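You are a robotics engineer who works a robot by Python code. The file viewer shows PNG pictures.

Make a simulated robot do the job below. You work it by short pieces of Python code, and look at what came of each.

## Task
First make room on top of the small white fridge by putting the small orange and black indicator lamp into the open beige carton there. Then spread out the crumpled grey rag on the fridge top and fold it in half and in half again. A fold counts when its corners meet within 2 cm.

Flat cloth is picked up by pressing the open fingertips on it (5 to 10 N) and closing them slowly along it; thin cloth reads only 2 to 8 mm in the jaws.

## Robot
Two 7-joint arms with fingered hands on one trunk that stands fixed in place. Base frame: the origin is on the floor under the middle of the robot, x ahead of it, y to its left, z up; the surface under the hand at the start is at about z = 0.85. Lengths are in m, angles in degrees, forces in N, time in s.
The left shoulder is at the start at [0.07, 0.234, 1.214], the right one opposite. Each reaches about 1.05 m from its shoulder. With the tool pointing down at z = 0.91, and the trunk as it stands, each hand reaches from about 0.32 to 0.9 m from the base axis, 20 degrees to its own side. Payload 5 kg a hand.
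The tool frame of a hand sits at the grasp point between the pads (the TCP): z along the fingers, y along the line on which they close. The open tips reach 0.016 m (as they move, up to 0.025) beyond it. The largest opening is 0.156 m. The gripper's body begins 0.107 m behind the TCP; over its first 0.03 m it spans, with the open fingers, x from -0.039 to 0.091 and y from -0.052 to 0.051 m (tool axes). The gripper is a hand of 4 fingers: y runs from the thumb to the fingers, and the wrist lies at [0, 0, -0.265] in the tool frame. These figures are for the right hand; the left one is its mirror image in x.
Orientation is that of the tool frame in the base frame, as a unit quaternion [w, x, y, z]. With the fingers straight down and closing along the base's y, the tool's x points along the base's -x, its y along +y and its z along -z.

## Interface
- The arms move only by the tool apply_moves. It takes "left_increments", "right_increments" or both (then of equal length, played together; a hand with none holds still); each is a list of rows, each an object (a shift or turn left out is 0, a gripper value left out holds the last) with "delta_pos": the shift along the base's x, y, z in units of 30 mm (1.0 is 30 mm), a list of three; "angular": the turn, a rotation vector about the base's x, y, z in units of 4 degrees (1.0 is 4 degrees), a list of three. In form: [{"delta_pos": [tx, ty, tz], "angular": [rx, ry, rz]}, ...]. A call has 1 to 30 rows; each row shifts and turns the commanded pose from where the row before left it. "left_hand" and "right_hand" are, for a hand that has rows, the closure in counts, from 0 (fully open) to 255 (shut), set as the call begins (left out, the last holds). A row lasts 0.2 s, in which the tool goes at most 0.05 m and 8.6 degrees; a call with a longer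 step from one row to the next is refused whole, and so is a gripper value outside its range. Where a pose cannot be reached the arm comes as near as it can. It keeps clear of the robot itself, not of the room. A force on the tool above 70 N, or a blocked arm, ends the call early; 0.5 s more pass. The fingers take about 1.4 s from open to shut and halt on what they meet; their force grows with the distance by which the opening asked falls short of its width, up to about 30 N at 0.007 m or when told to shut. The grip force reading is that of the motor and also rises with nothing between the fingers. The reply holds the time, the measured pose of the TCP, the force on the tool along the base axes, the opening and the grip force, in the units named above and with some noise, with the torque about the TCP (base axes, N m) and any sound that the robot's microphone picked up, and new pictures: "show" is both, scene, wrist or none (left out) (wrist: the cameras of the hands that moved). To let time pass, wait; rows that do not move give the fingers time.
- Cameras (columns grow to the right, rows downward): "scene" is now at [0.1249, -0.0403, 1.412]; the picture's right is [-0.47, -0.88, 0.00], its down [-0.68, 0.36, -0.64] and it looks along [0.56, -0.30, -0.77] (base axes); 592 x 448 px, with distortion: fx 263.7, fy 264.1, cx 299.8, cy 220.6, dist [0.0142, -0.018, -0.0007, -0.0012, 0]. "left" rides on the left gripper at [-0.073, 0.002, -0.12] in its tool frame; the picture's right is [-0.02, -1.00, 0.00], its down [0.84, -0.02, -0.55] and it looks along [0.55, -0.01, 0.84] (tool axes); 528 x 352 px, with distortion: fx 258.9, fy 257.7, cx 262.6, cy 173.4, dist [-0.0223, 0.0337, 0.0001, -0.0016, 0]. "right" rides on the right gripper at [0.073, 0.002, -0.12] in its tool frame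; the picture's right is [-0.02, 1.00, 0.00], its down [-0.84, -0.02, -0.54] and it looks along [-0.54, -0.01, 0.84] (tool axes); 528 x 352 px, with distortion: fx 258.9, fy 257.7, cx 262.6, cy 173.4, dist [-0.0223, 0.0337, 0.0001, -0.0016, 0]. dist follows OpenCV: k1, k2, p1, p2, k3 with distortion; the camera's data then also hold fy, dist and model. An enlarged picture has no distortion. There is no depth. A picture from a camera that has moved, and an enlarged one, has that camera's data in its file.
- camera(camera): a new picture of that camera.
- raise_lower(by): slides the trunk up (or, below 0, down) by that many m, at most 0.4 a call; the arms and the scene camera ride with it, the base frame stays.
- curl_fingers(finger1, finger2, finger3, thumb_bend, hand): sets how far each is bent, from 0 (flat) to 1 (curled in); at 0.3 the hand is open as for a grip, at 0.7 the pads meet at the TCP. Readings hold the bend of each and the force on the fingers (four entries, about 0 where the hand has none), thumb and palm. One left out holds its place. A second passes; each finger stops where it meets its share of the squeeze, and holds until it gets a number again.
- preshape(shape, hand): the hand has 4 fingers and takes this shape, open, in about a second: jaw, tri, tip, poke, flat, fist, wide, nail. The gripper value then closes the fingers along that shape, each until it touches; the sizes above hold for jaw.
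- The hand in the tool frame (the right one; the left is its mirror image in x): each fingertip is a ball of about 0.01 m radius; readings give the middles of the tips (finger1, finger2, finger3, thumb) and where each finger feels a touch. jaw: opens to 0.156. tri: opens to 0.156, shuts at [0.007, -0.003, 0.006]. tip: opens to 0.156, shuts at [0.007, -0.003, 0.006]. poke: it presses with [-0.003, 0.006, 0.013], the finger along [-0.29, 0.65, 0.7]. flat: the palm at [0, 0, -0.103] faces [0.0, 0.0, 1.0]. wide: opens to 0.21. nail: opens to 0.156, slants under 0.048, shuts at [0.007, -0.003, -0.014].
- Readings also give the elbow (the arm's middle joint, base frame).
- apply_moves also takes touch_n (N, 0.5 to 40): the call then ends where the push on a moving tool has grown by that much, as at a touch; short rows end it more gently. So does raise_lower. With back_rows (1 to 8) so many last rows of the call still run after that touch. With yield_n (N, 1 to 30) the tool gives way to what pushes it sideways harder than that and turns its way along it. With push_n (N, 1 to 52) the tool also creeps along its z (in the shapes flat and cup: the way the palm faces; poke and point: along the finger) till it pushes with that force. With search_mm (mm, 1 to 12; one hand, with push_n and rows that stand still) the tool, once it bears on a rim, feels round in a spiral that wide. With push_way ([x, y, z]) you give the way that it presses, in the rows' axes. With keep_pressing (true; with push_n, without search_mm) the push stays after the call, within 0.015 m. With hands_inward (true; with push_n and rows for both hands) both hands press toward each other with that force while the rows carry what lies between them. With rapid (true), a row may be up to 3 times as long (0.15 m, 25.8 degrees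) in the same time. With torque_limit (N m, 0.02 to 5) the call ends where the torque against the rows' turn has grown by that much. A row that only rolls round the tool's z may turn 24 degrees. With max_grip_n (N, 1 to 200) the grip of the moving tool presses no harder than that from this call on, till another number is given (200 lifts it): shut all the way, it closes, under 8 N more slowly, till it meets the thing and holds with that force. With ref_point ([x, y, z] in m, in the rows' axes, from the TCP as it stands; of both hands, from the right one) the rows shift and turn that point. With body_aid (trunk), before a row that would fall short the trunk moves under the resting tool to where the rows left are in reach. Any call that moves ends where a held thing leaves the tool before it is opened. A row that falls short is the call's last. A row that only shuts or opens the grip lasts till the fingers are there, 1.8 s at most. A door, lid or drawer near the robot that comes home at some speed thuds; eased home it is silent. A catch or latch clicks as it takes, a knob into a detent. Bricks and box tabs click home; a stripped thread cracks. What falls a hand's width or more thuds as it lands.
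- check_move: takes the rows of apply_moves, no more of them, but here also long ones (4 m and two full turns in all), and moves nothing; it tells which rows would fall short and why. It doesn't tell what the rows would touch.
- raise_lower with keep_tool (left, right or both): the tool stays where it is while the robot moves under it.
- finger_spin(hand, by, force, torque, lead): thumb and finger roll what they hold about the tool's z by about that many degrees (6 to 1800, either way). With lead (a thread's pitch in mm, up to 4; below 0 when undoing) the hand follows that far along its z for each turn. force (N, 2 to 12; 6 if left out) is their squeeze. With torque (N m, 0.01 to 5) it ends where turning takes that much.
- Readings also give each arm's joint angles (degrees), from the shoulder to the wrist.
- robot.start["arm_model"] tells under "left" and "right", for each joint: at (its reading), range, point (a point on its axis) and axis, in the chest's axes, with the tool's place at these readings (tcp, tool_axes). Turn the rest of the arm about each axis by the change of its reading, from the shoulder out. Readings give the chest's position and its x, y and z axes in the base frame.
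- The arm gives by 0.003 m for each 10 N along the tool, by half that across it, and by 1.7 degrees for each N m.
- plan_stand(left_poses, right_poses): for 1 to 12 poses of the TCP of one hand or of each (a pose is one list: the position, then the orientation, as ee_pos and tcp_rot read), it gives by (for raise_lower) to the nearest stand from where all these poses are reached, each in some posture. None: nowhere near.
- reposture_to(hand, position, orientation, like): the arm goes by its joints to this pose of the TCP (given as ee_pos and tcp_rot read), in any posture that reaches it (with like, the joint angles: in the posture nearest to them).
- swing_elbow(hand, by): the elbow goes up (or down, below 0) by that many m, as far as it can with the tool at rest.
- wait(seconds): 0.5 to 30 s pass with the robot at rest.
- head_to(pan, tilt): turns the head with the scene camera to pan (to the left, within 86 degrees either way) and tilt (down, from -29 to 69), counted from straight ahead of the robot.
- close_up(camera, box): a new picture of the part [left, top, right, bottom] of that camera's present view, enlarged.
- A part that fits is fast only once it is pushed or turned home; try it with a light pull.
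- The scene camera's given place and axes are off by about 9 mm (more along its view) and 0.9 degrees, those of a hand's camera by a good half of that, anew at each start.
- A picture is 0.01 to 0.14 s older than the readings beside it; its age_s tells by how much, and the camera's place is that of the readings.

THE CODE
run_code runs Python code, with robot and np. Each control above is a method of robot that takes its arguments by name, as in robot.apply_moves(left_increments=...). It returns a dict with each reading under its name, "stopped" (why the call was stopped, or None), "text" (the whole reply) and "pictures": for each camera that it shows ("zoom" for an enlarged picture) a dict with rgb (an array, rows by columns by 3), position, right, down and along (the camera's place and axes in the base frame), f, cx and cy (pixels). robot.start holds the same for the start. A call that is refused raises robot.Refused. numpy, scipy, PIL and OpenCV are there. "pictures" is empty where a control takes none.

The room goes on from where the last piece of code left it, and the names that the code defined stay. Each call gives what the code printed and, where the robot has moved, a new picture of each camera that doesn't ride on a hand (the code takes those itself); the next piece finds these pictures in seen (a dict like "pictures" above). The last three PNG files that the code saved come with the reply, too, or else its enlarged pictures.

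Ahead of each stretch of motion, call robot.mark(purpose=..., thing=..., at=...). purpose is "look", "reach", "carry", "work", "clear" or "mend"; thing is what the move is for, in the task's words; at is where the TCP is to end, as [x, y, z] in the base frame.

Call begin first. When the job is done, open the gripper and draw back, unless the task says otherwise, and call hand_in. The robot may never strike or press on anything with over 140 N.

Request:
begin()

```text
The code runs in /workdir/runs/start0.
t: 0.0
left_ee_pos: [0.5237, 0.1042, 1.2161]
left_tcp_rot: [0.001, -0.001, 1.0, 0.0]
left_force: [0.3, 0.2, 0.0]
left_ft_torque: [0.0, -0.03, 0.01]
left_finger_gap: 0.1557
left_finger_force: 0.2
left_shape: jaw
left_bend: [0.3, 0.3, 0.3, 0.3]
left_finger forces: [0.1, 0.0, 0.1, 0.0, 0.1, 0.0]
left_fingertips: [[-0.0224, 0.0878, 0.0057], [0.0219, 0.0882, 0.0064], [0.0221, -0.0882, 0.0057], [-0.0223, -0.0874, 0.0059]]
left_joint angles: [-25.9, 146.7, 43.6, 96.0, -41.3, 86.8, -50.8]
left_elbow: [0.2255, 0.4092, 1.4794]
right_ee_pos: [0.4992, -0.382, 1.1689]
right_tcp_rot: [0.0, 0.0, 1.0, -0.001]
right_force: [0.2, -0.3, 0.2]
right_ft_torque: [-0.01, 0.03, -0.03]
right_finger_gap: 0.1559
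right_finger_force: 0.1
right_shape: jaw
right_bend: [0.3, 0.3, 0.3, 0.3]
right_finger forces: [0.0, 0.1, 0.1, 0.0, 0.0, 0.1]
right_fingertips: [[0.0218, 0.0866, 0.0062], [-0.0219, 0.0864, 0.006], [-0.0222, -0.0876, 0.0061], [0.0222, -0.0871, 0.0068]]
right_joint angles: [0.7, 123.0, 8.0, 102.0, -56.0, 90.8, 104.4]
right_elbow: [0.0988, -0.527, 1.4085]
trunk travel left (down, up): [-0.6, 0.34]
chest position: [0.0, -0.0009, 1.2138]
chest axes: [[1.0, 0.0, -0.0001], [0.0, 1.0, 0.0001], [0.0001, -0.0001, 1.0]]
head pan, tilt: [-28.2, 50.4]
at 0 s; pictures: scene
```

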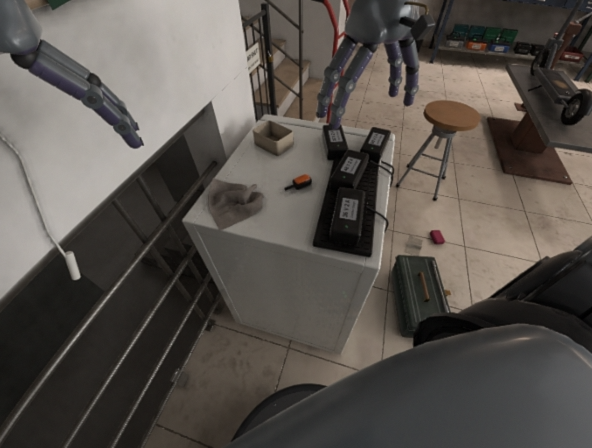

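```python
import numpy as np, cv2
from PIL import Image
print(robot.start.keys())
p=robot.start['pictures']['scene']
print({k:(v if k!='rgb' else v.shape) for k,v in p.items()})
z=robot.close_up(camera='scene',box=[170,90,410,280])
Z0=z['pictures']['zoom']
print({k:(v if k!='rgb' else v.shape) for k,v in Z0.items()})
Image.fromarray(Z0['rgb']).save('z0.png')
L=robot.camera(camera='left')['pictures']['left']; R=robot.camera(camera='right')['pictures']['right']
Image.fromarray(L['rgb']).save('l.png');Image.fromarray(R['rgb']).save('r.png')
print({k:(v if k!='rgb' else v.shape) for k,v in L.items()})
print({k:(v if k!='rgb' else v.shape) for k,v in R.items()})
print(robot.start['arm_model'])
```

```text
dict_keys(['stopped', 'text', 't', 'left_ee_pos', 'left_tcp_rot', 'left_force', 'left_ft_torque', 'left_finger_gap', 'left_finger_force', 'left_shape', 'left_bend', 'left_finger forces', 'left_fingertips', 'left_joint angles', 'left_elbow', 'right_ee_pos', 'right_tcp_rot', 'right_force', 'right_ft_torque', 'right_finger_gap', 'right_finger_force', 'right_shape', 'right_bend', 'right_finger forces', 'right_fingertips', 'right_joint angles', 'right_elbow', 'trunk travel left (down, up)', 'chest position', 'chest axes', 'head pan, tilt', 'pictures', 'arm_model'])
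{'position': array([ 0.1249, -0.0403,  1.412 ]), 'right': array([-0.4733, -0.8809,  0.    ]), 'down': array([-0.6792,  0.3649, -0.6369]), 'along': array([ 0.561 , -0.3014, -0.771 ]), 'f': 263.7, 'cx': 299.8, 'cy': 220.6, 'fy': 264.1, 'dist': array([ 0.0142, -0.018 , -0.0007, -0.0012,  0.    ]), 'model': 'radial', 'age_s': 0.021, 'rgb': (448, 592, 3)}
{'position': array([ 0.1249, -0.0403,  1.412 ]), 'right': array([-0.4733, -0.8809,  0.    ]), 'down': array([-0.6792,  0.3649, -0.6369]), 'along': array([ 0.561 , -0.3014, -0.771 ]), 'f': 627.5, 'cx': 318.7, 'cy': 309.2, 'age_s': 0.021, 'rgb': (450, 592, 3)}
{'position': array([0.5989, 0.1065, 1.3352]), 'right': array([ 0.0263, -0.9997,  0.0025]), 'down': array([-0.8391, -0.0207,  0.5436]), 'along': array([-0.5433, -0.0163, -0.8393]), 'f': 258.9, 'cx': 262.6, 'cy': 173.4, 'fy': 257.7, 'dist': array([-0.0223,  0.0337,  0.0001, -0.0016,  0.    ]), 'model': 'radial', 'age_s': 0.024, 'rgb': (352, 528, 3)}
{'position': array([ 0.4256, -0.3795,  1.2908]), 'right': array([0.0253, 0.9997, 0.0014]), 'down': array([ 0.8385, -0.022 ,  0.5444]), 'along': array([ 0.5443, -0.0125, -0.8389]), 'f': 258.9, 'cx': 262.6, 'cy': 173.4, 'fy': 257.7, 'dist': array([-0.0223,  0.0337,  0.0001, -0.0016,  0.    ]), 'model': 'radial', 'age_s': 0.026, 'rgb': (352, 528, 3)}
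{'left': {'at': [-25.93, 146.68, 43.59, 96.03, -41.33, 86.77, -50.77], 'range': [[-66.0, 170.0], [-23.0, 147.0], [-147.0, 147.0], [2.0, 144.0], [-164.0, 164.0], [-115.0, 115.0], [-172.0, 172.0]], 'point': [[0.0698, 0.1571, 0.0001], [0.0698, 0.2337, 0.0001], [0.1083, 0.2917, 0.0793], [0.225, 0.4079, 0.2649], [0.3444, 0.3386, 0.2821], [0.5241, 0.1047, 0.2663], [0.5241, 0.1047, 0.2113]], 'axis': [[0.0, -1.0, 0.0001], [0.8994, 0.0, -0.4371], [-0.3653, -0.5494, -0.7515], [0.4462, 0.6051, -0.6593], [-0.7741, 0.6307, 0.0549], [0.6316, 0.7753, 0.0001], [-0.0012, 0.0008, 1.0]], 'slides': [False, False, False, False, False, False, False], 'tcp': [0.5244, 0.1045, 0.0017], 'tool_axes': [[-1.0, -0.001, -0.0012], [-0.001, 1.0, -0.0008], [0.0012, -0.0008, -1.0]]}, 'right': {'at': [0.74, 122.98, 8.0, 101.96, -55.99, 90.8, 104.35], 'range': [[-66.0, 170.0], [-23.0, 147.0], [-147.0, 147.0], [2.0, 144.0], [-164.0, 164.0], [-115.0, 115.0], [-172.0, 172.0]], 'point': [[0.0698, -0.1569, 0.0001], [0.0698, -0.2335, 0.0001], [0.0691, -0.3219, 0.0575], [0.0998, -0.5257, 0.1957], [0.2373, -0.5186, 0.2159], [0.4988, -0.3816, 0.22], [0.4989, -0.3817, 0.165]], 'axis': [[0.0, -1.0, 0.0001], [-0.9999, 0.0, -0.013], [-0.0071, -0.8388, 0.5444], [-0.15, 0.5391, 0.8287], [0.9687, 0.2479, 0.0141], [-0.248, 0.9688, -0.0002], [0.0002, -0.0002, -1.0]], 'slides': [False, False, False, False, False, False, False], 'tcp': [0.4989, -0.3817, -0.0446], 'tool_axes': [[-1.0, -0.0001, -0.0002], [-0.0001, 1.0, -0.0002], [0.0002, -0.0002, -1.0]]}}
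at 0 s; pictures: z0.png, l.png, r.png
```

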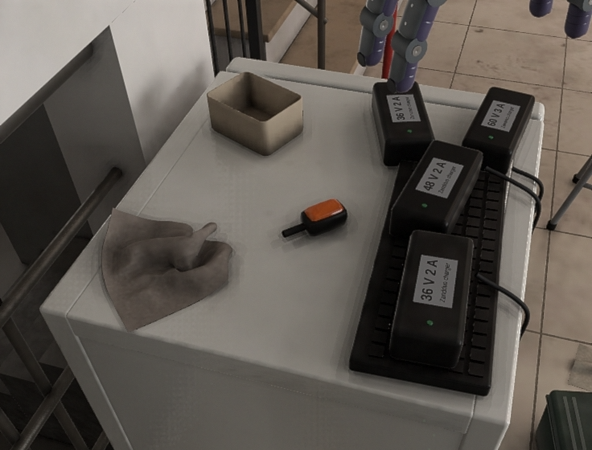

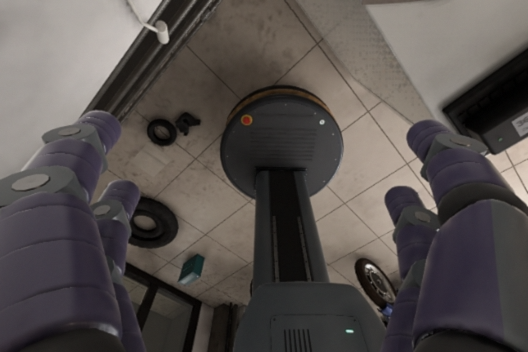

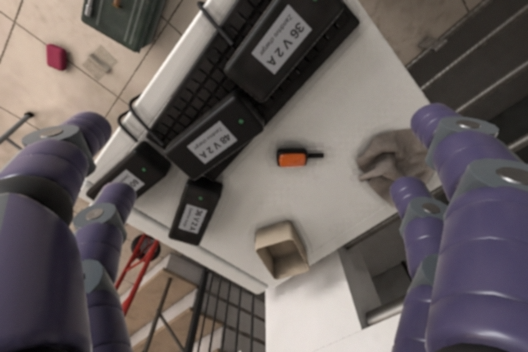

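```python
from scipy.spatial.transform import Rotation as Rot
def ray(P,u,v):
    fx=P['f'];fy=P.get('fy',fx)
    if 'dist' in P and P['dist'] is not None:
        K=np.array([[fx,0,P['cx']],[0,fy,P['cy']],[0,0,1]])
        x,y=cv2.undistortPoints(np.array([[[u,v]]],float),K,np.array(P['dist'],float))[0,0]
    else: x=(u-P['cx'])/fx;y=(v-P['cy'])/fy
    d=np.array(P['along'])+x*np.array(P['right'])+y*np.array(P['down'])
    return np.array(P['position']),d/np.linalg.norm(d)
def onz(P,u,v,z):
    o,d=ray(P,u,v);return o+d*(z-o[2])/d[2]
def proj(P,X):
    X=np.atleast_2d(X)-np.array(P['position'])
    c=np.stack([X@P['right'],X@P['down'],X@P['along']],1)
    x=c[:,0]/c[:,2];y=c[:,1]/c[:,2]
    if 'dist' in P and P['dist'] is not None:
        k1,k2,p1,p2,k3=P['dist'];r2=x*x+y*y;f=1+k1*r2+k2*r2**2+k3*r2**3
        x,y=x*f+2*p1*x*y+p2*(r2+2*x*x),y*f+p1*(r2+2*y*y)+2*p2*x*y
    return np.stack([P['f']*x+P['cx'],P.get('fy',P['f'])*y+P['cy']],1)
def tri(*obs):
    A=np.zeros((3,3));b=np.zeros(3);rs=[]
    for P,u,v in obs:
        o,d=ray(P,u,v);M=np.eye(3)-np.outer(d,d);A+=M;b+=M@o;rs.append((o,M))
    X=np.linalg.solve(A,b);return X,[round(float(np.linalg.norm(M@(X-o))),4) for o,M in rs]
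def ortho(P,z,x0,x1,y0,y1,s=1000,grid=0.05):
    # up = +x, left = +y
    H=int((x1-x0)*s);W=int((y1-y0)*s)
    xs=x1-(np.arange(H)+.5)/s;ys=y1-(np.arange(W)+.5)/s
    XX,YY=np.meshgrid(xs,ys,indexing='ij')
    uv=proj(P,np.stack([XX.ravel(),YY.ravel(),np.full(XX.size,z)],1)).reshape(H,W,2).astype(np.float32)
    im=cv2.remap(P['rgb'],uv[...,0],uv[...,1],cv2.INTER_CUBIC)
    im=np.ascontiguousarray(im)
    if grid:
        ov=im.copy()
        for gx in np.arange(np.ceil(x0/grid)*grid,x1,grid):
            r=int((x1-gx)*s);cv2.line(ov,(0,r),(W,r),(0,255,255),1);cv2.putText(im,'%.2f'%gx,(2,r-2),0,.4,(255,255,0),1)
        for gy in np.arange(np.ceil(y0/grid)*grid,y1,grid):
            c=int((y1-gy)*s);cv2.line(ov,(c,0),(c,H),(0,255,255),1);cv2.putText(im,'%.2f'%gy,(c+2,12),0,.4,(255,255,0),1)
        im=cv2.addWeighted(im,.8,ov,.2,0)
    return im
def save(im,n): Image.fromarray(im).save(n)
def zoom(cam,box): return robot.close_up(camera=cam,box=box)['pictures']['zoom']
S0=p
Z1=zoom('scene',[195,160,325,245]);save(Z1['rgb'],'a.png')
ZR=zoom('right',[230,90,460,300]);save(ZR['rgb'],'b.png')
Z2=zoom('scene',[225,100,335,185]);save(Z2['rgb'],'c.png')
```

```text
at 0 s; pictures: a.png, b.png, c.png
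```

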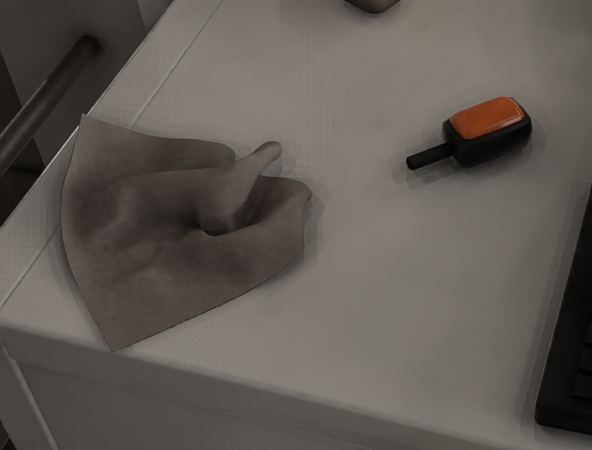

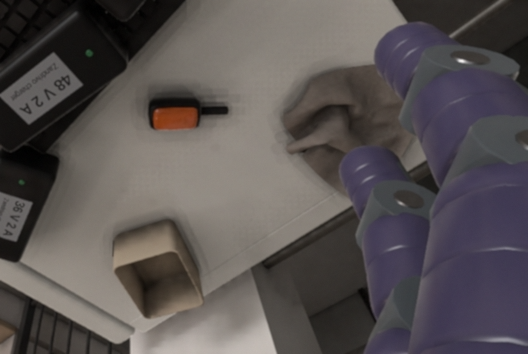

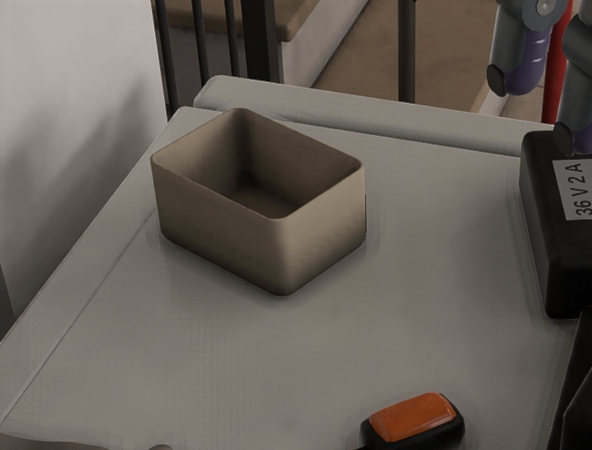

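```python
print('stem end',tri((Z1,409,163),(ZR,227,110)))
print('orange ctr',tri((Z1,487,117),(ZR,175,118)))
print('rag tip',tri((Z1,277,147),(ZR,290,148)))
print('carton near top',tri((Z2,279,219),(ZR,172,249)),)
print('carton top c', tri((Z2,152,158),(ZR,203,303)))
print('carton top c', tri((Z2,240,108),(ZR,148,317)))
print('carton top c', tri((Z2,363,164),(ZR,114,267)))
print('carton bottom near',tri((Z2,283,295),(ZR,172,220)))
print('fridge corner',tri((Z2,178,108),(ZR,135,336)))
a=ortho(Z0,0.85,0.25,0.95,-0.65,0.1,s=1200);save(a,'a.png')
b=ortho(R,0.85,0.25,0.95,-0.65,0.1,s=1200);save(b,'b.png')
```

```text
stem end (array([ 0.66032945, -0.27307019,  0.86261329]), [0.0048, 0.0048])
orange ctr (array([ 0.66170867, -0.33253485,  0.87620845]), [0.0044, 0.0044])
rag tip (array([ 0.70426119, -0.19887705,  0.87498002]), [0.0057, 0.0057])
carton near top (array([ 0.83390889, -0.33218207,  0.9061506 ]), [0.0045, 0.0045])
carton top c (array([ 0.93260768, -0.28698382,  0.91061253]), [0.0064, 0.0064])
carton top c (array([ 0.95987419, -0.36207329,  0.91178906]), [0.0064, 0.0064])
carton top c (array([ 0.86368118, -0.40632442,  0.9068988 ]), [0.0049, 0.0049])
carton bottom near (array([ 0.8315481 , -0.32836539,  0.85361193]), [0.0067, 0.0067])
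fridge corner (array([ 1.14862776, -0.38103597,  0.8152949 ]), [0.0096, 0.0096])
at 0 s; pictures: a.png, b.png
```

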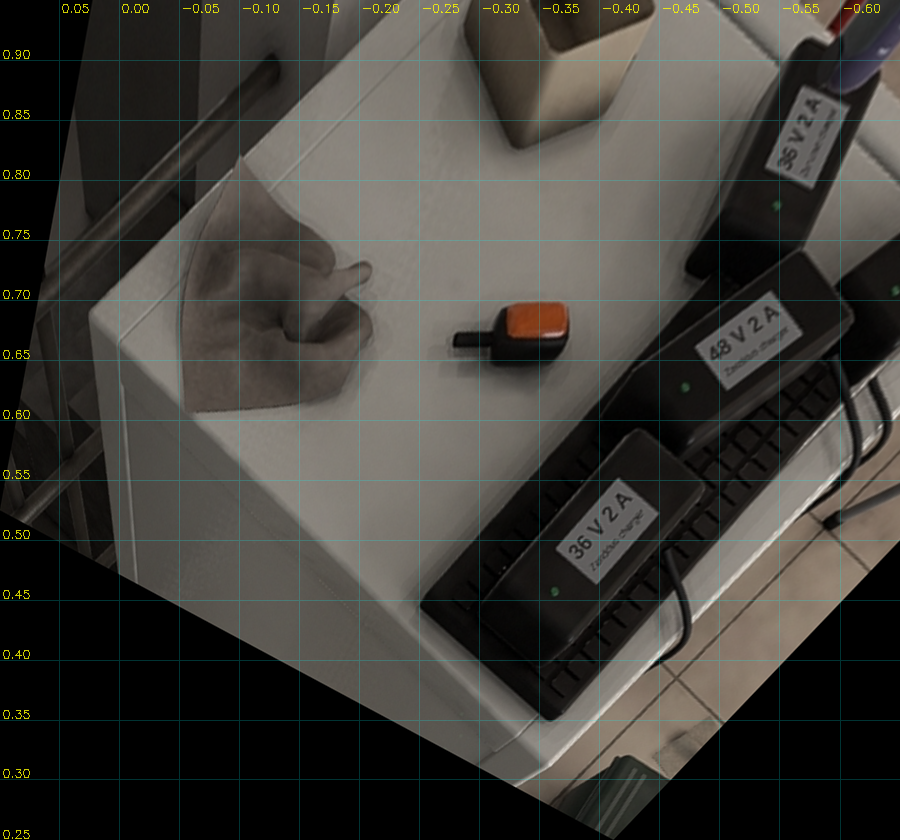

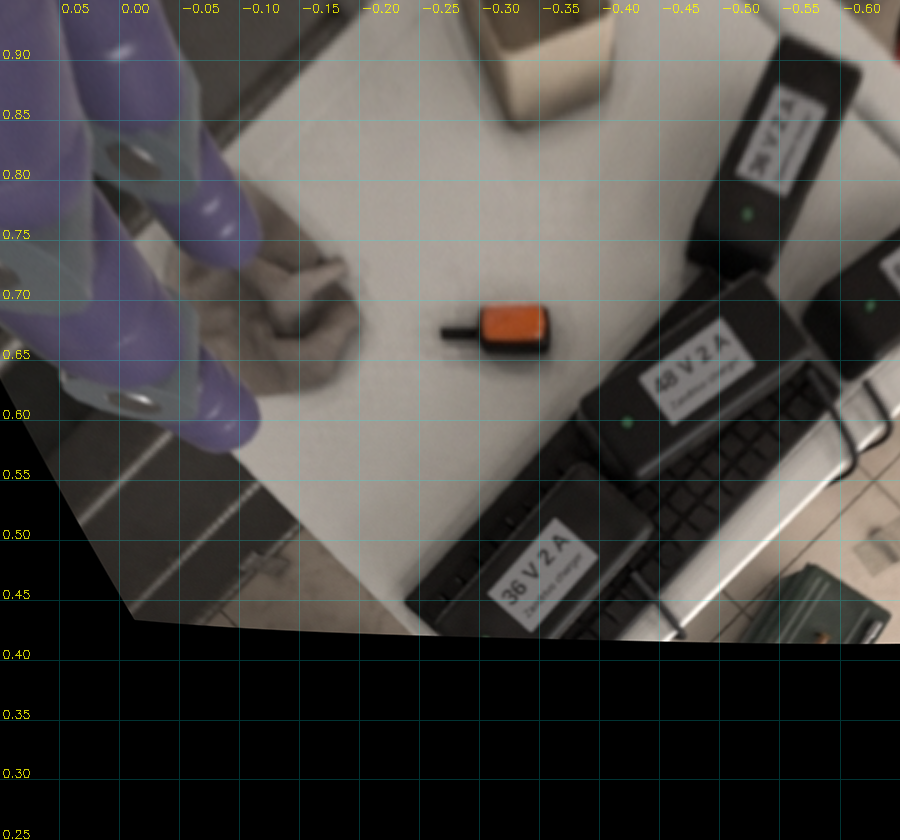

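```python
Z3=zoom('scene',[150,20,330,200]);save(Z3['rgb'],'a.png')
ZR2=zoom('right',[230,200,450,352]);save(ZR2['rgb'],'b.png')
ZL=zoom('left',[60,0,528,200]);save(ZL['rgb'],'c.png')
print(tri((S0,212,102),(R,365,328)))
print('cord', tri((S0,77,279),(L,165,42)))
```

```text
(array([ 0.97888204, -0.18402793,  1.0147409 ]), [0.0084, 0.0084])
cord (array([0.55433778, 0.23897603, 0.92839186]), [0.0026, 0.0026])
at 0 s; pictures: a.png, b.png, c.png
```

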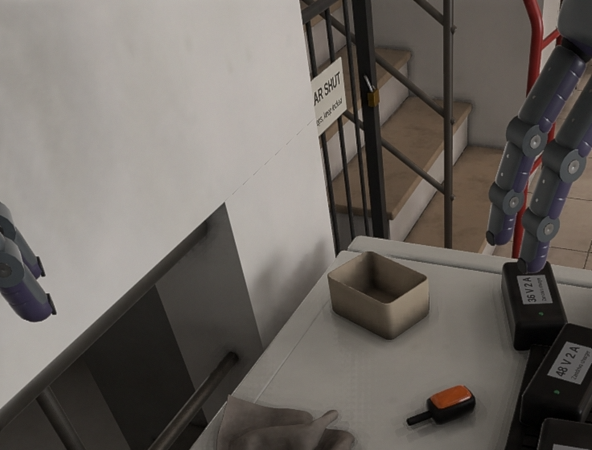

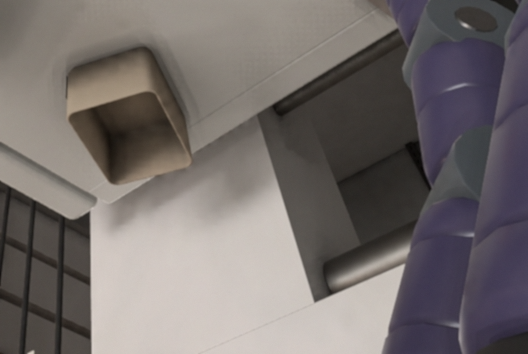

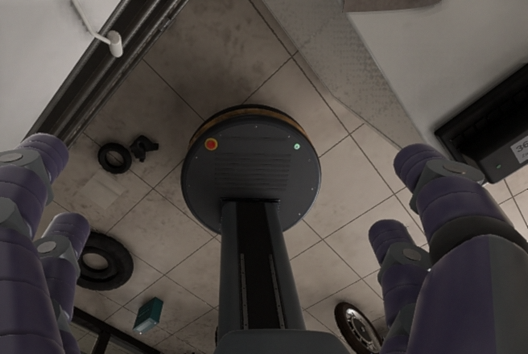

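```python
from scipy.spatial.transform import Slerp
from scipy.interpolate import CubicSpline, PchipInterpolator
ST={'r':robot.start}
def q2R(q): return Rot.from_quat([q[1],q[2],q[3],q[0]])
def R2q(R_):
    q=R_.as_quat();return [q[3],q[0],q[1],q[2]]
DOWN=Rot.from_matrix(np.diag([-1.,1.,-1.]))
def ori(yaw,tilt=0,tdir=0):
    # yaw about z; then the fingers lean by tilt toward the heading tdir
    ax=np.array([np.sin(np.radians(tdir)),-np.cos(np.radians(tdir)),0])
    return Rot.from_rotvec(ax*np.radians(tilt))*Rot.from_euler('z',yaw,degrees=True)*DOWN
def pose(h): r=ST['r'];return np.array(r[h+'_ee_pos']),q2R(r[h+'_tcp_rot'])
def rows_for(h,wps,n=None,vmax=0.04,amax=7.0,ease=True,start=None):
    p0,R0=start if start else pose(h)
    Ps=[p0];Rs=[R0]
    for w in wps:
        Ps.append(np.array(w[0],float));Rs.append(w[1] if w[1] is not None else Rs[-1])
    seg=[max(np.linalg.norm(Ps[i+1]-Ps[i])/vmax,np.degrees((Rs[i+1]*Rs[i].inv()).magnitude())/amax,1e-3) for i in range(len(wps))]
    T=np.r_[0,np.cumsum(seg)]
    f=PchipInterpolator(T,np.array(Ps)) if len(wps)>1 else (lambda t: Ps[0]+np.outer(t/T[-1],Ps[1]-Ps[0]))
    sl=Slerp(T,Rot.concatenate(Rs))
    auto=n is None
    if auto: n=max(1,int(np.ceil(T[-1]+(1.5 if ease else 0))))
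    while True:
        w=np.ones(n)
        if ease and n>=4: w[0]=w[-1]=.45; w[1]=w[-2]=.85
        t=np.clip(np.r_[0,np.cumsum(w)]/w.sum()*T[-1],0,T[-1])
        X=f(t);Q=sl(t)
        dP=np.diff(X,axis=0);dR=np.array([(Q[i+1]*Q[i].inv()).as_rotvec() for i in range(n)])
        if not auto or (np.linalg.norm(dP,axis=1).max()<0.049 and np.degrees(np.linalg.norm(dR,axis=1).max())<8.4): break
        n+=1
    return [{'delta_pos':list(map(float,dP[i]/0.03)),'angular':list(map(float,np.degrees(dR[i])/4))} for i in range(n)]
def cnt(gap): return int(round(np.clip(255*(1-gap/0.156),0,255)))
def rep(r,hs=('right',)):
    ST['r']=r
    print('t',r['t'],'stopped',r['stopped'])
    for h in hs:
        print(h,'pos',r[h+'_ee_pos'],'rot',r[h+'_tcp_rot'],'F',r[h+'_force'],'gap',r[h+'_finger_gap'],'grip',r[h+'_finger_force'])
        print('  ff',r[h+'_finger forces'],'tips',r[h+'_fingertips'],'\n  q',r[h+'_joint angles'],'elbow',r[h+'_elbow'])
    return r
def go(h,wps,gap=None,n=None,vmax=0.04,amax=7.0,ease=True,hold=0,**kw):
    rows=rows_for(h,wps,n,vmax,amax,ease)+[{}]*hold
    a={h+'_increments':rows}
    if gap is not None: a[h+'_hand']=cnt(gap)
    return rep(robot.apply_moves(**a,**kw),(h,))
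def chk(h,wps,**kw):
    rows=rows_for(h,wps,**kw);r=robot.check_move(**{h+'_increments':rows});print(len(rows),r['text']);return r
chk('right',[([0.66,-0.333,0.96],ori(90)),([0.66,-0.333,0.87],None),([0.68,-0.333,0.98],None),([0.8975,-0.347,0.96],ori(25,20,0)),([0.8975,-0.347,0.89],None)],n=30)
```

```text
30 right hand would fall short: row 25, 26, 27, 28, 29, 30 (row 25: joint 1, 2 at its end (1 is at the shoulder); short by 0.029 m and 7.0 degrees; another posture of the arm reaches the last pose; with body_aid the robot looks for a place from which the rows are in reach)
right fingertips at the last pose, as now bent (base frame): [[0.846, -0.278, 0.866], [0.883, -0.259, 0.879], [0.953, -0.417, 0.904], [0.915, -0.435, 0.891]]
at 0 s; pictures: scene
```

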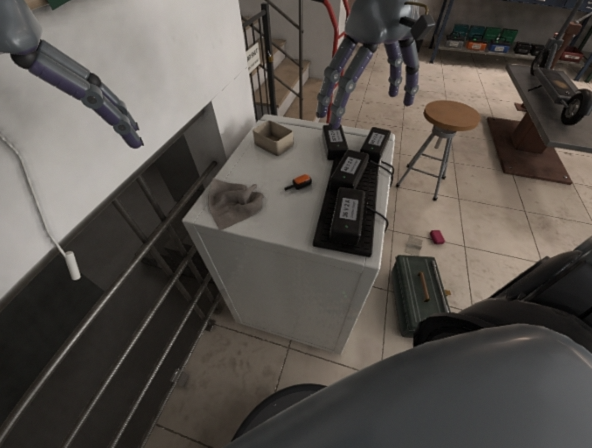

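```python
AM=robot.start['arm_model']
def fk(h,q,chest=None):
    m=AM[h];chest=np.array(ST['r']['chest position']) if chest is None else np.array(chest)
    Rr=np.eye(3);t=np.zeros(3);pts=[];axs=[]
    for i in range(7):
        a=np.array(m['axis'][i]);a=a/np.linalg.norm(a);pt=np.array(m['point'][i])
        pts.append(Rr@pt+t+chest);axs.append(Rr@a)
        Ri=Rot.from_rotvec(a*np.radians(q[i]-m['at'][i])).as_matrix()
        t=Rr@(pt-Ri@pt)+t;Rr=Rr@Ri
    return Rr@np.array(m['tcp'])+t+chest,Rot.from_matrix(Rr@np.array(m['tool_axes']).T),np.array(pts),np.array(axs)
print(fk('right',robot.start['right_joint angles'])[0])
for tl,td in [(25,0),(30,0),(25,-10),(35,0),(30,25),(40,25)]:
    print(tl,td);chk('right',[([0.66,-0.333,0.96],ori(90)),([0.66,-0.333,0.87],None),([0.68,-0.333,0.98],None),([0.8975,-0.347,0.96],ori(25,tl,td)),([0.8975,-0.347,0.89],None)],n=30)
for tl in (0,10,20):
    print(tl,robot.plan_stand(right_poses=[[0.8975,-0.347,0.89]+R2q(ori(25,tl,0))])['text'])
```

```text
[ 0.49870573 -0.38245659  1.16877513]
25 0
30 right hand would fall short: row 25, 26, 27, 28, 29, 30 (row 25: joint 1, 2 at its end (1 is at the shoulder); short by 0.008 m and 2.0 degrees; another posture of the arm reaches the last pose; with body_aid the robot looks for a place from which the rows are in reach)
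right fingertips at the last pose, as now bent (base frame): [[0.848, -0.277, 0.861], [0.884, -0.259, 0.878], [0.951, -0.416, 0.909], [0.915, -0.435, 0.892]]
30 0
30 right hand would fall short: row 27, 28, 29, 30 (row 27: joint 1, 2 at its end (1 is at the shoulder); short by 0.008 m and 4.0 degrees; another posture of the arm reaches the last pose; with body_aid the robot looks for a place from which the rows are in reach)
right fingertips at the last pose, as now bent (base frame): [[0.851, -0.277, 0.857], [0.886, -0.259, 0.877], [0.95, -0.416, 0.913], [0.915, -0.435, 0.893]]
25 -10
30 right hand would fall short: row 25, 26, 27, 28, 29, 30 (row 25: joint 1, 2 at its end (1 is at the shoulder); short by 0.01 m and 2.0 degrees; another posture of the arm reaches the last pose; with body_aid the robot looks for a place from which the rows are in reach)
right fingertips at the last pose, as now bent (base frame): [[0.849, -0.279, 0.857], [0.886, -0.26, 0.872], [0.95, -0.416, 0.914], [0.914, -0.435, 0.899]]
35 0
30 right hand would fall short: row 29, 30 (row 29: joint 1, 2 at its end (1 is at the shoulder); short by 0.011 m and 0.0 degrees; another posture of the arm reaches the last pose; with body_aid the robot looks for a place from which the rows are in reach)
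right fingertips at the last pose, as now bent (base frame): [[0.854, -0.277, 0.853], [0.887, -0.259, 0.876], [0.947, -0.416, 0.918], [0.915, -0.435, 0.895]]
30 25
30 right hand would fall short: row 26, 27, 28, 29, 30 (row 26: joint 1, 2 at its end (1 is at the shoulder); short by 0.024 m and 7.0 degrees; another posture of the arm reaches the last pose; with body_aid the robot looks for a place from which the rows are in reach)
right fingertips at the last pose, as now bent (base frame): [[0.846, -0.275, 0.874], [0.88, -0.259, 0.896], [0.954, -0.416, 0.896], [0.92, -0.432, 0.874]]
40 25
30 right hand would fall short: row 30 (row 30: joint 1, 2 at its end (1 is at the shoulder); short by 0.02 m and 0.0 degrees; another posture of the arm reaches the last pose; with body_aid the robot looks for a place from which the rows are in reach)
right fingertips at the last pose, as now bent (base frame): [[0.848, -0.274, 0.872], [0.879, -0.259, 0.9], [0.953, -0.417, 0.9], [0.922, -0.431, 0.872]]
0 by: None
10 by: None
20 by: -0.1
at 0 s; pictures: scene
```

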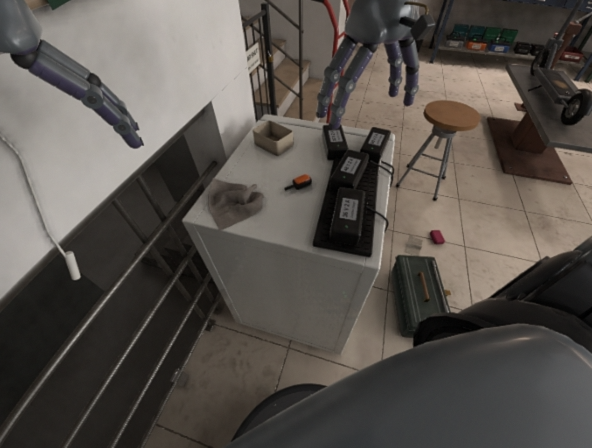

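```python
from scipy.optimize import least_squares
def ik(h,p,R_,q0,chest=None,w=0.002,margin=3):
    rg=np.array(AM[h]['range']);lo=rg[:,0]+margin;hi=rg[:,1]-margin
    q0=np.clip(np.array(q0,float),lo+.01,hi-.01)
    def f(q):
        x,Q,_,_=fk(h,q,chest)
        return np.r_[(x-p)*10,(Q*R_.inv()).as_rotvec()*2,w*np.radians(q-q0)*5]
    s=least_squares(f,q0,bounds=(lo,hi),x_scale=50)
    x,Q,pts,_=fk(h,s.x,chest)
    return s.x,np.linalg.norm(x-p),np.degrees((Q*R_.inv()).magnitude()),pts
np.set_printoptions(precision=4,suppress=True,linewidth=160)
for q0 in ([90,60,-80,80,-50,80,10],[60,60,-60,80,-60,80,10],[120,60,-110,80,-50,80,10],[90,60,90,80,-50,80,10]):
    q=q0;print('seed',q0)
    for P_,O_ in [([0.66,-0.333,0.97],ori(90)),([0.66,-0.333,0.87],ori(90)),([0.8975,-0.347,0.96],ori(25,20,0)),([0.8975,-0.347,0.89],ori(25,20,0)),([0.8975,-0.347,0.89],ori(25,15,0)),([0.78,-0.11,0.86],ori(45))]:
        q,e,a,pts=ik('right',np.array(P_),O_,q);print(q.round(0),round(e,4),round(a,1),'elbow',pts[3])
```

```text
seed [90, 60, -80, 80, -50, 80, 10]
[ 96.  59. -95.  80. -87.  90.  21.] 0.0 0.0 elbow [ 0.2786 -0.5183  1.2319]
[ 88.  58. -98.  79. -89.  81.  21.] 0.0 0.0 elbow [ 0.2834 -0.5152  1.2036]
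[ 91.  32. -94.  33. -87.  69.  66.] 0.0 0.0 elbow [ 0.3854 -0.3922  1.2164]
[ 85.  31. -94.  31. -87.  63.  66.] 0.0 0.0 elbow [ 0.3874 -0.3857  1.1859]
[ 85.  22. -93.  15. -85.  69.  58.] 0.0 0.0 elbow [ 0.4068 -0.3345  1.1833]
[ 86.  18. -97.  42. -86.  81.  69.] 0.0 0.0 elbow [ 0.4127 -0.3129  1.1855]
seed [60, 60, -60, 80, -60, 80, 10]
[ 78.  58. -71.  80. -98.  98.  21.] 0.0 0.0 elbow [ 0.2809 -0.5152  1.1804]
[  71.   57.  -73.   79. -100.   88.   20.] 0.0 0.0 elbow [ 0.2767 -0.5136  1.1523]
[  83.   31.  -70.   34. -107.   74.   66.] 0.0 0.0 elbow [ 0.3854 -0.3901  1.1878]
[  78.   30.  -70.   32. -107.   68.   65.] 0.0 0.0 elbow [ 0.3849 -0.3838  1.1596]
[  82.   22.  -70.   16. -107.   72.   58.] 0.0 0.0 elbow [ 0.406  -0.3347  1.1756]
[  77.   18.  -76.   43. -106.   88.   69.] 0.0 0.0 elbow [ 0.4075 -0.3118  1.147 ]
seed [120, 60, -110, 80, -50, 80, 10]
[ 116.   55. -125.   81.  -73.   80.   20.] 0.0 0.0 elbow [ 0.2781 -0.5071  1.2962]
[ 108.   54. -127.   79.  -75.   71.   20.] 0.0 0.0 elbow [ 0.2939 -0.502   1.2663]
[ 100.   30. -122.   34.  -63.   62.   65.] 0.0 0.0 elbow [ 0.3863 -0.3864  1.25  ]
[  94.   29. -122.   32.  -62.   57.   64.] 0.0 0.0 elbow [ 0.391  -0.3806  1.2167]
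[  89.   21. -121.   17.  -58.   66.   58.] 0.0 0.0 elbow [ 0.4071 -0.3362  1.1939]
[  96.   15. -123.   43.  -63.   73.   67.] 0.0 0.0 elbow [ 0.4159 -0.3011  1.2307]
seed [90, 60, 90, 80, -50, 80, 10]
[135. -19. 144.  97.  45.  59. -44.] 0.0 0.0 elbow [ 0.3284 -0.1393  1.4344]
[124. -19. 144.  97.  54.  52. -49.] 0.0 0.0 elbow [ 0.3639 -0.1356  1.3821]
[108.  -9. 132.  55.  64.  56.  27.] 0.0 0.0 elbow [ 0.4094 -0.2022  1.3044]
[103.  -8. 134.  53.  66.  51.  26.] 0.0 0.0 elbow [ 0.4172 -0.2089  1.2702]
[ 98.  -4. 129.  41.  63.  60.  33.] 0.0 0.0 elbow [ 0.4215 -0.2343  1.2428]
[103. -20. 144.  46.  43.  72.  35.] 0.0117 4.5 elbow [ 0.4037 -0.1323  1.2653]
at 0 s; pictures: none, as the robot has not moved
```

```python
tgt=np.array([0.66,-0.333,0.99])
qh,e,a,pts=ik('right',tgt,ori(90),[100,60,-100,80,-85,90,20]);print(qh,e,a)
q0=np.array(ST['r']['right_joint angles'])
for s in np.linspace(0,1,9):
    x,Q,pts,_=fk('right',q0+(qh-q0)*s);print(round(s,2),x,Q.apply([0,0,1]),pts[3])
```

```text
[100.582   58.547  -99.4838  79.9908 -84.5028  90.5412  21.0087] 8.536769491374557e-08 4.488564939677729e-05
0.0 [ 0.4987 -0.3825  1.1688] [-0.0008 -0.0008 -1.    ] [ 0.0999 -0.5265  1.4096]
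0.12 [ 0.4958 -0.4472  1.1519] [ 0.0525  0.0931 -0.9943] [ 0.0685 -0.5543  1.363 ]
0.25 [ 0.4977 -0.4823  1.1157] [ 0.0833  0.189  -0.9784] [ 0.058  -0.5737  1.3103]
0.38 [ 0.511  -0.4866  1.071 ] [ 0.0877  0.2732 -0.9579] [ 0.069  -0.5843  1.26  ]
0.5 [ 0.5353 -0.4646  1.0292] [ 0.0665  0.3288 -0.9421] [ 0.0988 -0.5861  1.2199]
0.62 [ 0.566  -0.4258  0.9979] [ 0.0287  0.3387 -0.9405] [ 0.1421 -0.5794  1.1963]
0.75 [ 0.598  -0.3825  0.9803] [-0.0085  0.2896 -0.9571] [ 0.1915 -0.565   1.1929]
0.88 [ 0.6291 -0.348   0.977 ] [-0.0235  0.1754 -0.9842] [ 0.2393 -0.5439  1.2107]
1.0 [ 0.66  -0.333  0.99 ] [ 0.  0. -1.] [ 0.2781 -0.5173  1.2475]
at 0 s; pictures: none, as the robot has not moved
```

```python
print('LED48',tri((Z0,424,206),(R,241,121)))
tgt=np.array([0.655,-0.333,1.045])
qh,e,a,pts=ik('right',tgt,ori(90),[100,60,-100,80,-85,90,20]);print(qh,e,a)
lo=9
for s in np.linspace(0,1,21):
    x,Q,pts,_=fk('right',q0+(qh-q0)*s)
    lo=min(lo,min((x+Q.apply([sx*.022,sy*.088,.006]))[2]-.01 for sx in(1,-1) for sy in (1,-1)))
print('lowest tip',lo)
if lo>0.965:
    robot.mark(purpose='reach',thing='indicator lamp',at=[0.66,-0.333,0.87])
    r=rep(robot.reposture_to(hand='right',position=list(tgt),orientation=R2q(ori(90)),like=list(map(float,qh))))
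    R1=robot.camera(camera='right')['pictures']['right'];save(R1['rgb'],'a.png')
    S1=robot.camera(camera='scene')['pictures']['scene'];r1=r
```

```text
LED48 (array([ 0.5689, -0.4173,  0.9171]), [0.0033, 0.0033])
[104.5298  58.4428 -97.8524  79.6956 -83.3568  95.8459  21.0674] 3.095665692704323e-07 0.00015788570858091806
lowest tip 0.9825487101107799
t 5.8 stopped None
right pos [0.6551, -0.3328, 1.0446] rot [-0.001, 0.708, -0.706, -0.001] F [0.2, -0.2, 0.7] gap 0.1559 grip 0.0
  ff [0.0, 0.0, 0.0, 0.0, 0.0, 0.1] tips [[0.0218, 0.0866, 0.0062], [-0.0219, 0.0864, 0.006], [-0.0222, -0.0876, 0.0061], [0.0222, -0.0871, 0.0068]] 
  q [103.0, 58.6, -95.3, 79.4, -84.2, 96.9, 20.8] elbow [0.2756, -0.5191, 1.2535]
at 6 s; pictures: scene, a.png
```

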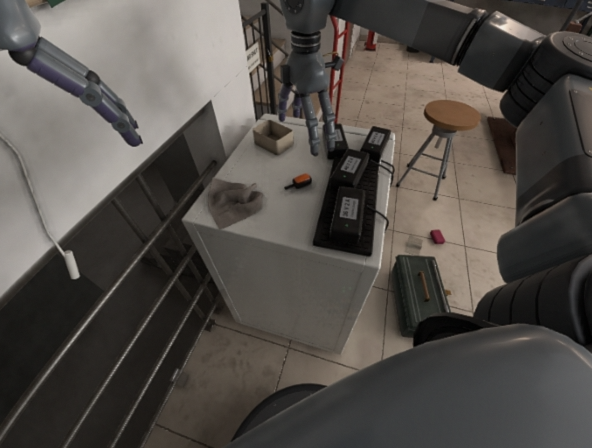

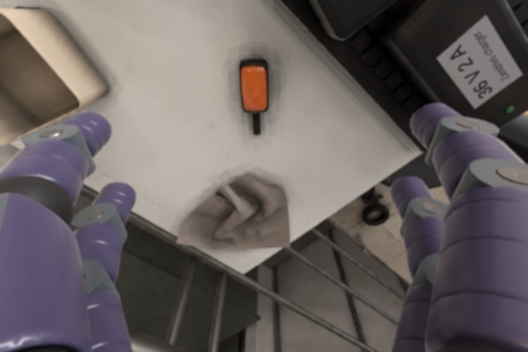

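```python
Zl=zoom('right',[180,45,330,145]);save(Zl['rgb'],'a.png')
Zr=zoom('right',[160,160,320,280]);save(Zr['rgb'],'b.png')
Zc=zoom('right',[0,0,210,160]);save(Zc['rgb'],'c.png')
Zh=zoom('scene',[265,60,365,170])
```

```text
at 6 s; pictures: a.png, b.png, c.png
```

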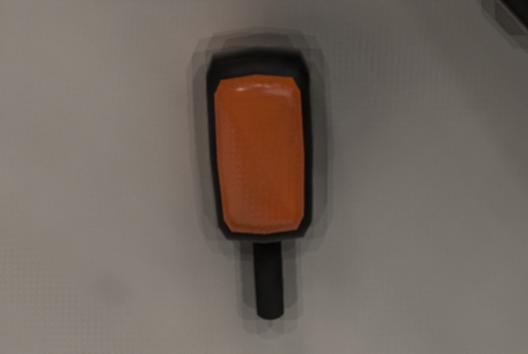

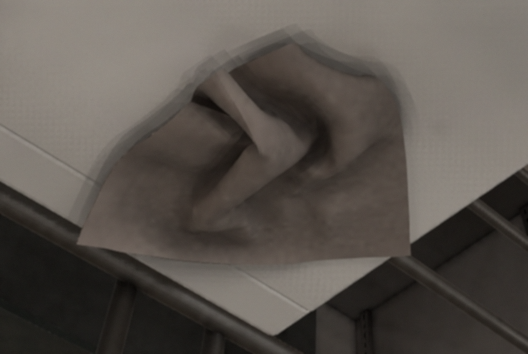

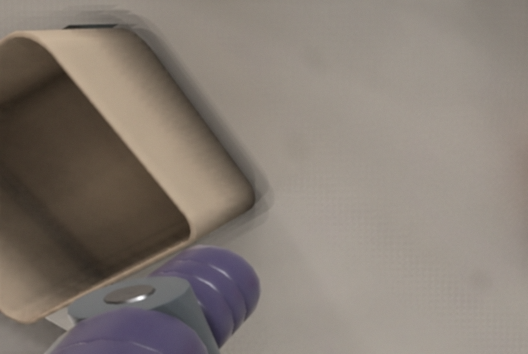

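```python
def tipsw(r,h):
    p=np.array(r[h+'_ee_pos']);Q=q2R(r[h+'_tcp_rot']);return p+Q.apply(np.array(r[h+'_fingertips']))
def draw(P,X,rad=0.01,k=1):
    im=np.ascontiguousarray(cv2.resize(P['rgb'],None,fx=k,fy=k,interpolation=cv2.INTER_CUBIC))
    X=np.atleast_2d(X)
    for x,uv in zip(X,proj(P,X)):
        d=(x-P['position'])@P['along']
        c=(int(round((uv[0]+.5)*k-.5)),int(round((uv[1]+.5)*k-.5)))
        cv2.circle(im,c,max(1,int(P['f']*rad/d*k)),(0,255,0),1);cv2.circle(im,c,1,(255,0,0),-1)
    return im
save(draw(Zh,tipsw(r1,'right'),k=2),'a.png')
save(draw(R1,tipsw(r1,'right'),k=2),'b.png')
ZS=zoom('scene',[90,100,170,160])
save(draw(ZS,tipsw(r1,'left'),k=2),'c.png')
print(tri((ZR,227,110),(Zl,270,316)),tri((ZR,175,118),(Zl,259,155)),tri((ZR2,152,92),(Zc,190,240)))
```

```text
(array([ 0.6627, -0.2704,  0.8687]), [0.0016, 0.0016]) (array([ 0.6642, -0.3296,  0.8807]), [0.0012, 0.0012]) (array([ 0.8285, -0.3272,  0.924 ]), [0.0026, 0.0026])
at 6 s; pictures: a.png, b.png, c.png
```

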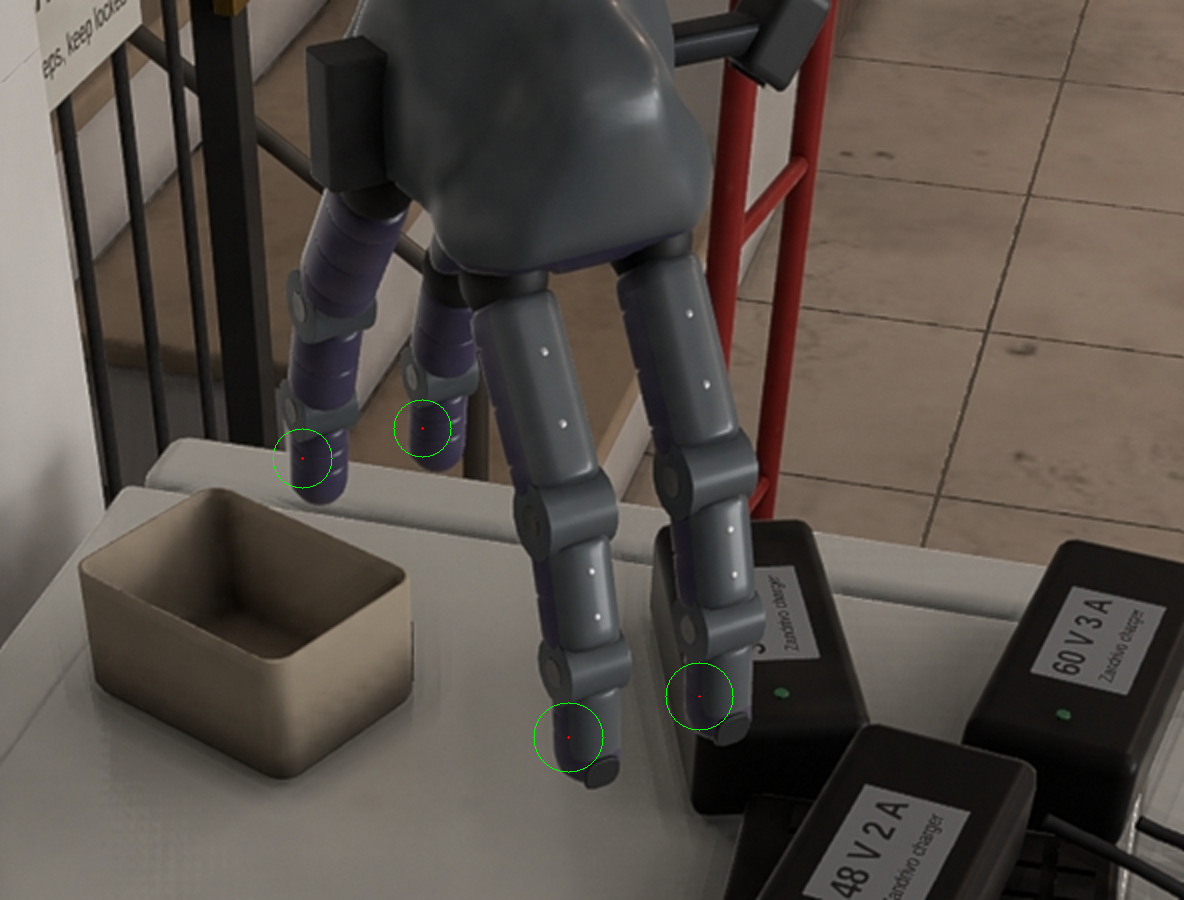

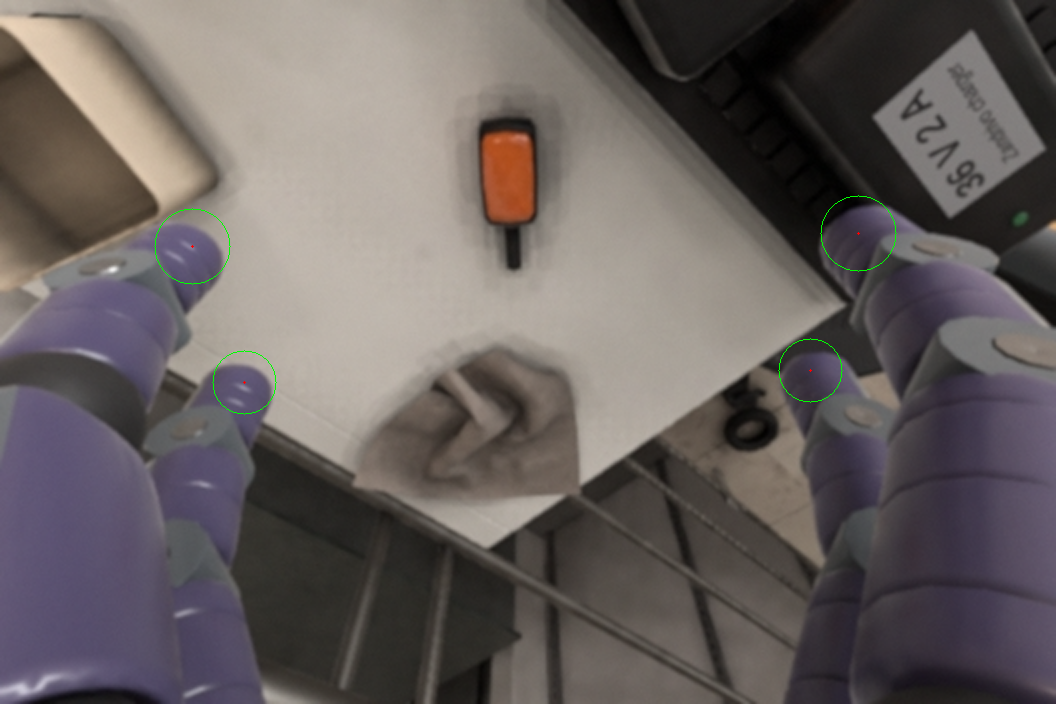

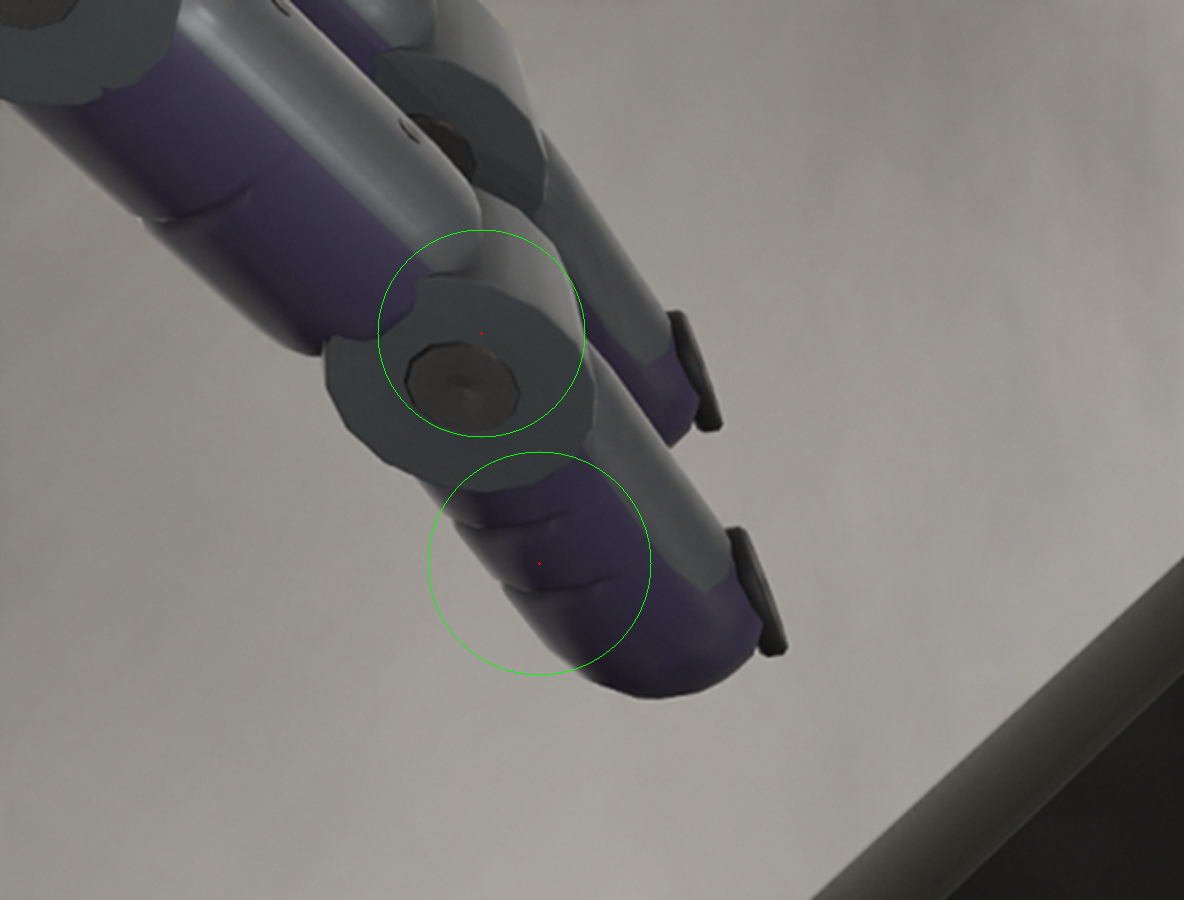

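```python
CAL={'scene':np.zeros(6),'right':np.zeros(6),'left':np.zeros(6)}
def cal(P,cam,c=None):
    c=CAL[cam] if c is None else c
    M=np.stack([P['right'],P['down'],P['along']],1)
    M2=M@Rot.from_rotvec(c[3:]).as_matrix()
    Q=dict(P);Q['position']=np.array(P['position'])+M@c[:3];Q['right'],Q['down'],Q['along']=M2.T
    return Q
KNOWN=[]  # (cam,P,X,uv,sigma)
def addknown(cam,P,Xs,pairs,k,sig):
    uv=proj(P,Xs)
    for pred,obs in pairs:
        i=np.argmin(np.linalg.norm((uv+.5)*k-.5-np.array(pred),axis=1))
        KNOWN.append((cam,P,Xs[i],(np.array(obs)+.5)/k-.5,sig))
addknown('scene',Zh,tipsw(r1,'right'),[((568,737),(587,754)),((699,696),(717,714)),((302,458),(319,476)),((422,428),(437,446))],2,1.5)
addknown('scene',ZS,tipsw(r1,'left'),[((539,563),(665,597)),((481,333),(605,352))],2,5)
addknown('right',R1,tipsw(r1,'right'),[((192,246),(187,258)),((244,382),(241,394)),((858,233),(857,243)),((810,370),(811,381))],2,1.5)
FEAT={
'stem':[('scene',Z1,409,163,2),('right',ZR,227,110,2),('right',Zl,270,316,3)],
'orange':[('scene',Z1,487,117,2),('right',ZR,175,118,2),('right',Zl,259,155,2)],
'ragA':[('scene',Z1,112,351,1.5),('right',Zr,410,256,1.5)],
'ragB':[('scene',Z1,82,114,1.5),('right',Zr,77,244,1.5)],
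'fc':[('scene',Z0,39,309,2),('right',Zr,276,335,2)],
'led36':[('scene',Z0,430,323,1),('right',R1,510.3,109.3,.7)],
'led48':[('scene',Z0,424,206,1),('right',ZR,89,53,1.2)],
'led36b':[('scene',Zh,390.5,346,1),('right',ZR,21,182,1.2)],
'cart':[('scene',Z2,279,219,3),('right',ZR2,152,92,3),('right',Zc,190,240,3)],
'win':[('scene',Z3,225,202,1),('right',ZR2,314,302,1)],
}
def bundle():
    names=list(FEAT);X0=[tri(*[(cal(P,c),u,v) for c,P,u,v,s in FEAT[n]])[0] for n in names]
    cams=['scene','right','left'];sg={'scene':np.r_[.005,.005,.008,[np.radians(.6)]*3],'right':np.r_[.003,.003,.004,[np.radians(.35)]*3]};sg['left']=sg['right']
    def f(x):
        C={c:x[6*i:6*i+6] for i,c in enumerate(cams)};res=[C[c]/sg[c] for c in cams]
        for c,P,X,uv,s in KNOWN: res.append((proj(cal(P,c,C[c]),X)[0]-uv)/s)
        for i,n in enumerate(names):
            for c,P,u,v,s in FEAT[n]: res.append((proj(cal(P,c,C[c]),x[18+3*i:21+3*i])[0]-[u,v])/s)
        return np.concatenate(res)
    s=least_squares(f,np.r_[np.concatenate([CAL[c] for c in cams]),np.ravel(X0)],loss='soft_l1',x_scale=0.01)
    for i,c in enumerate(cams): CAL[c]=s.x[6*i:6*i+6];print(c,CAL[c][:3],np.degrees(CAL[c][3:]))
    for i,n in enumerate(names): print(n,s.x[18+3*i:21+3*i])
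    print(s.fun.round(1))
bundle()
```

```text
scene [-0.0057  0.0039 -0.0078] [ 0.5076 -0.0711  0.2354]
right [-0.0001 -0.0032  0.0012] [0.0243 0.2257 0.0542]
left [ 0. -0. -0.] [0. 0. 0.]
stem [ 0.6618 -0.27    0.8642]
orange [ 0.6633 -0.3303  0.8777]
ragA [ 0.6107 -0.0481  0.8547]
ragB [ 0.7956 -0.0913  0.8796]
fc [0.6968 0.0336 0.8498]
led36 [ 0.4168 -0.3169  0.9224]
led48 [ 0.5669 -0.4133  0.9228]
led36b [ 0.7284 -0.5027  0.902 ]
cart [ 0.8328 -0.3258  0.9142]
win [ 1.0026 -0.1823  1.0119]
[-1.1  0.8 -1.   0.8 -0.1  0.4 -0.  -1.1  0.3  0.1  0.6  0.2  0.  -0.  -0.   0.   0.   0.  -0.  -0.9 -0.6 -1.4  0.5  0.8  0.5  0.9  0.1 -0.1 -0.3  2.2 -0.4
 -0.2 -0.7 -0.2  0.3  0.4 -0.3 -0.3 -0.2  0.1 -0.3  0.4  0.2 -0.   0.1  0.3 -0.7  0.7  0.1  0.1 -0.4 -0.3  0.3 -0.4 -0.1 -0.1  0.1 -0.1  0.4  0.4 -0.2  0.2
 -0.   0.   0.  -0.   0.3  0.1  0.2  0.2  0.4  0.3  0.5  1.  -1.  -0.7  0.2  0.3  0.6 -0.9 -0.2 -0.7 -0.  -0.4]
at 6 s; pictures: none, as the robot has not moved
```

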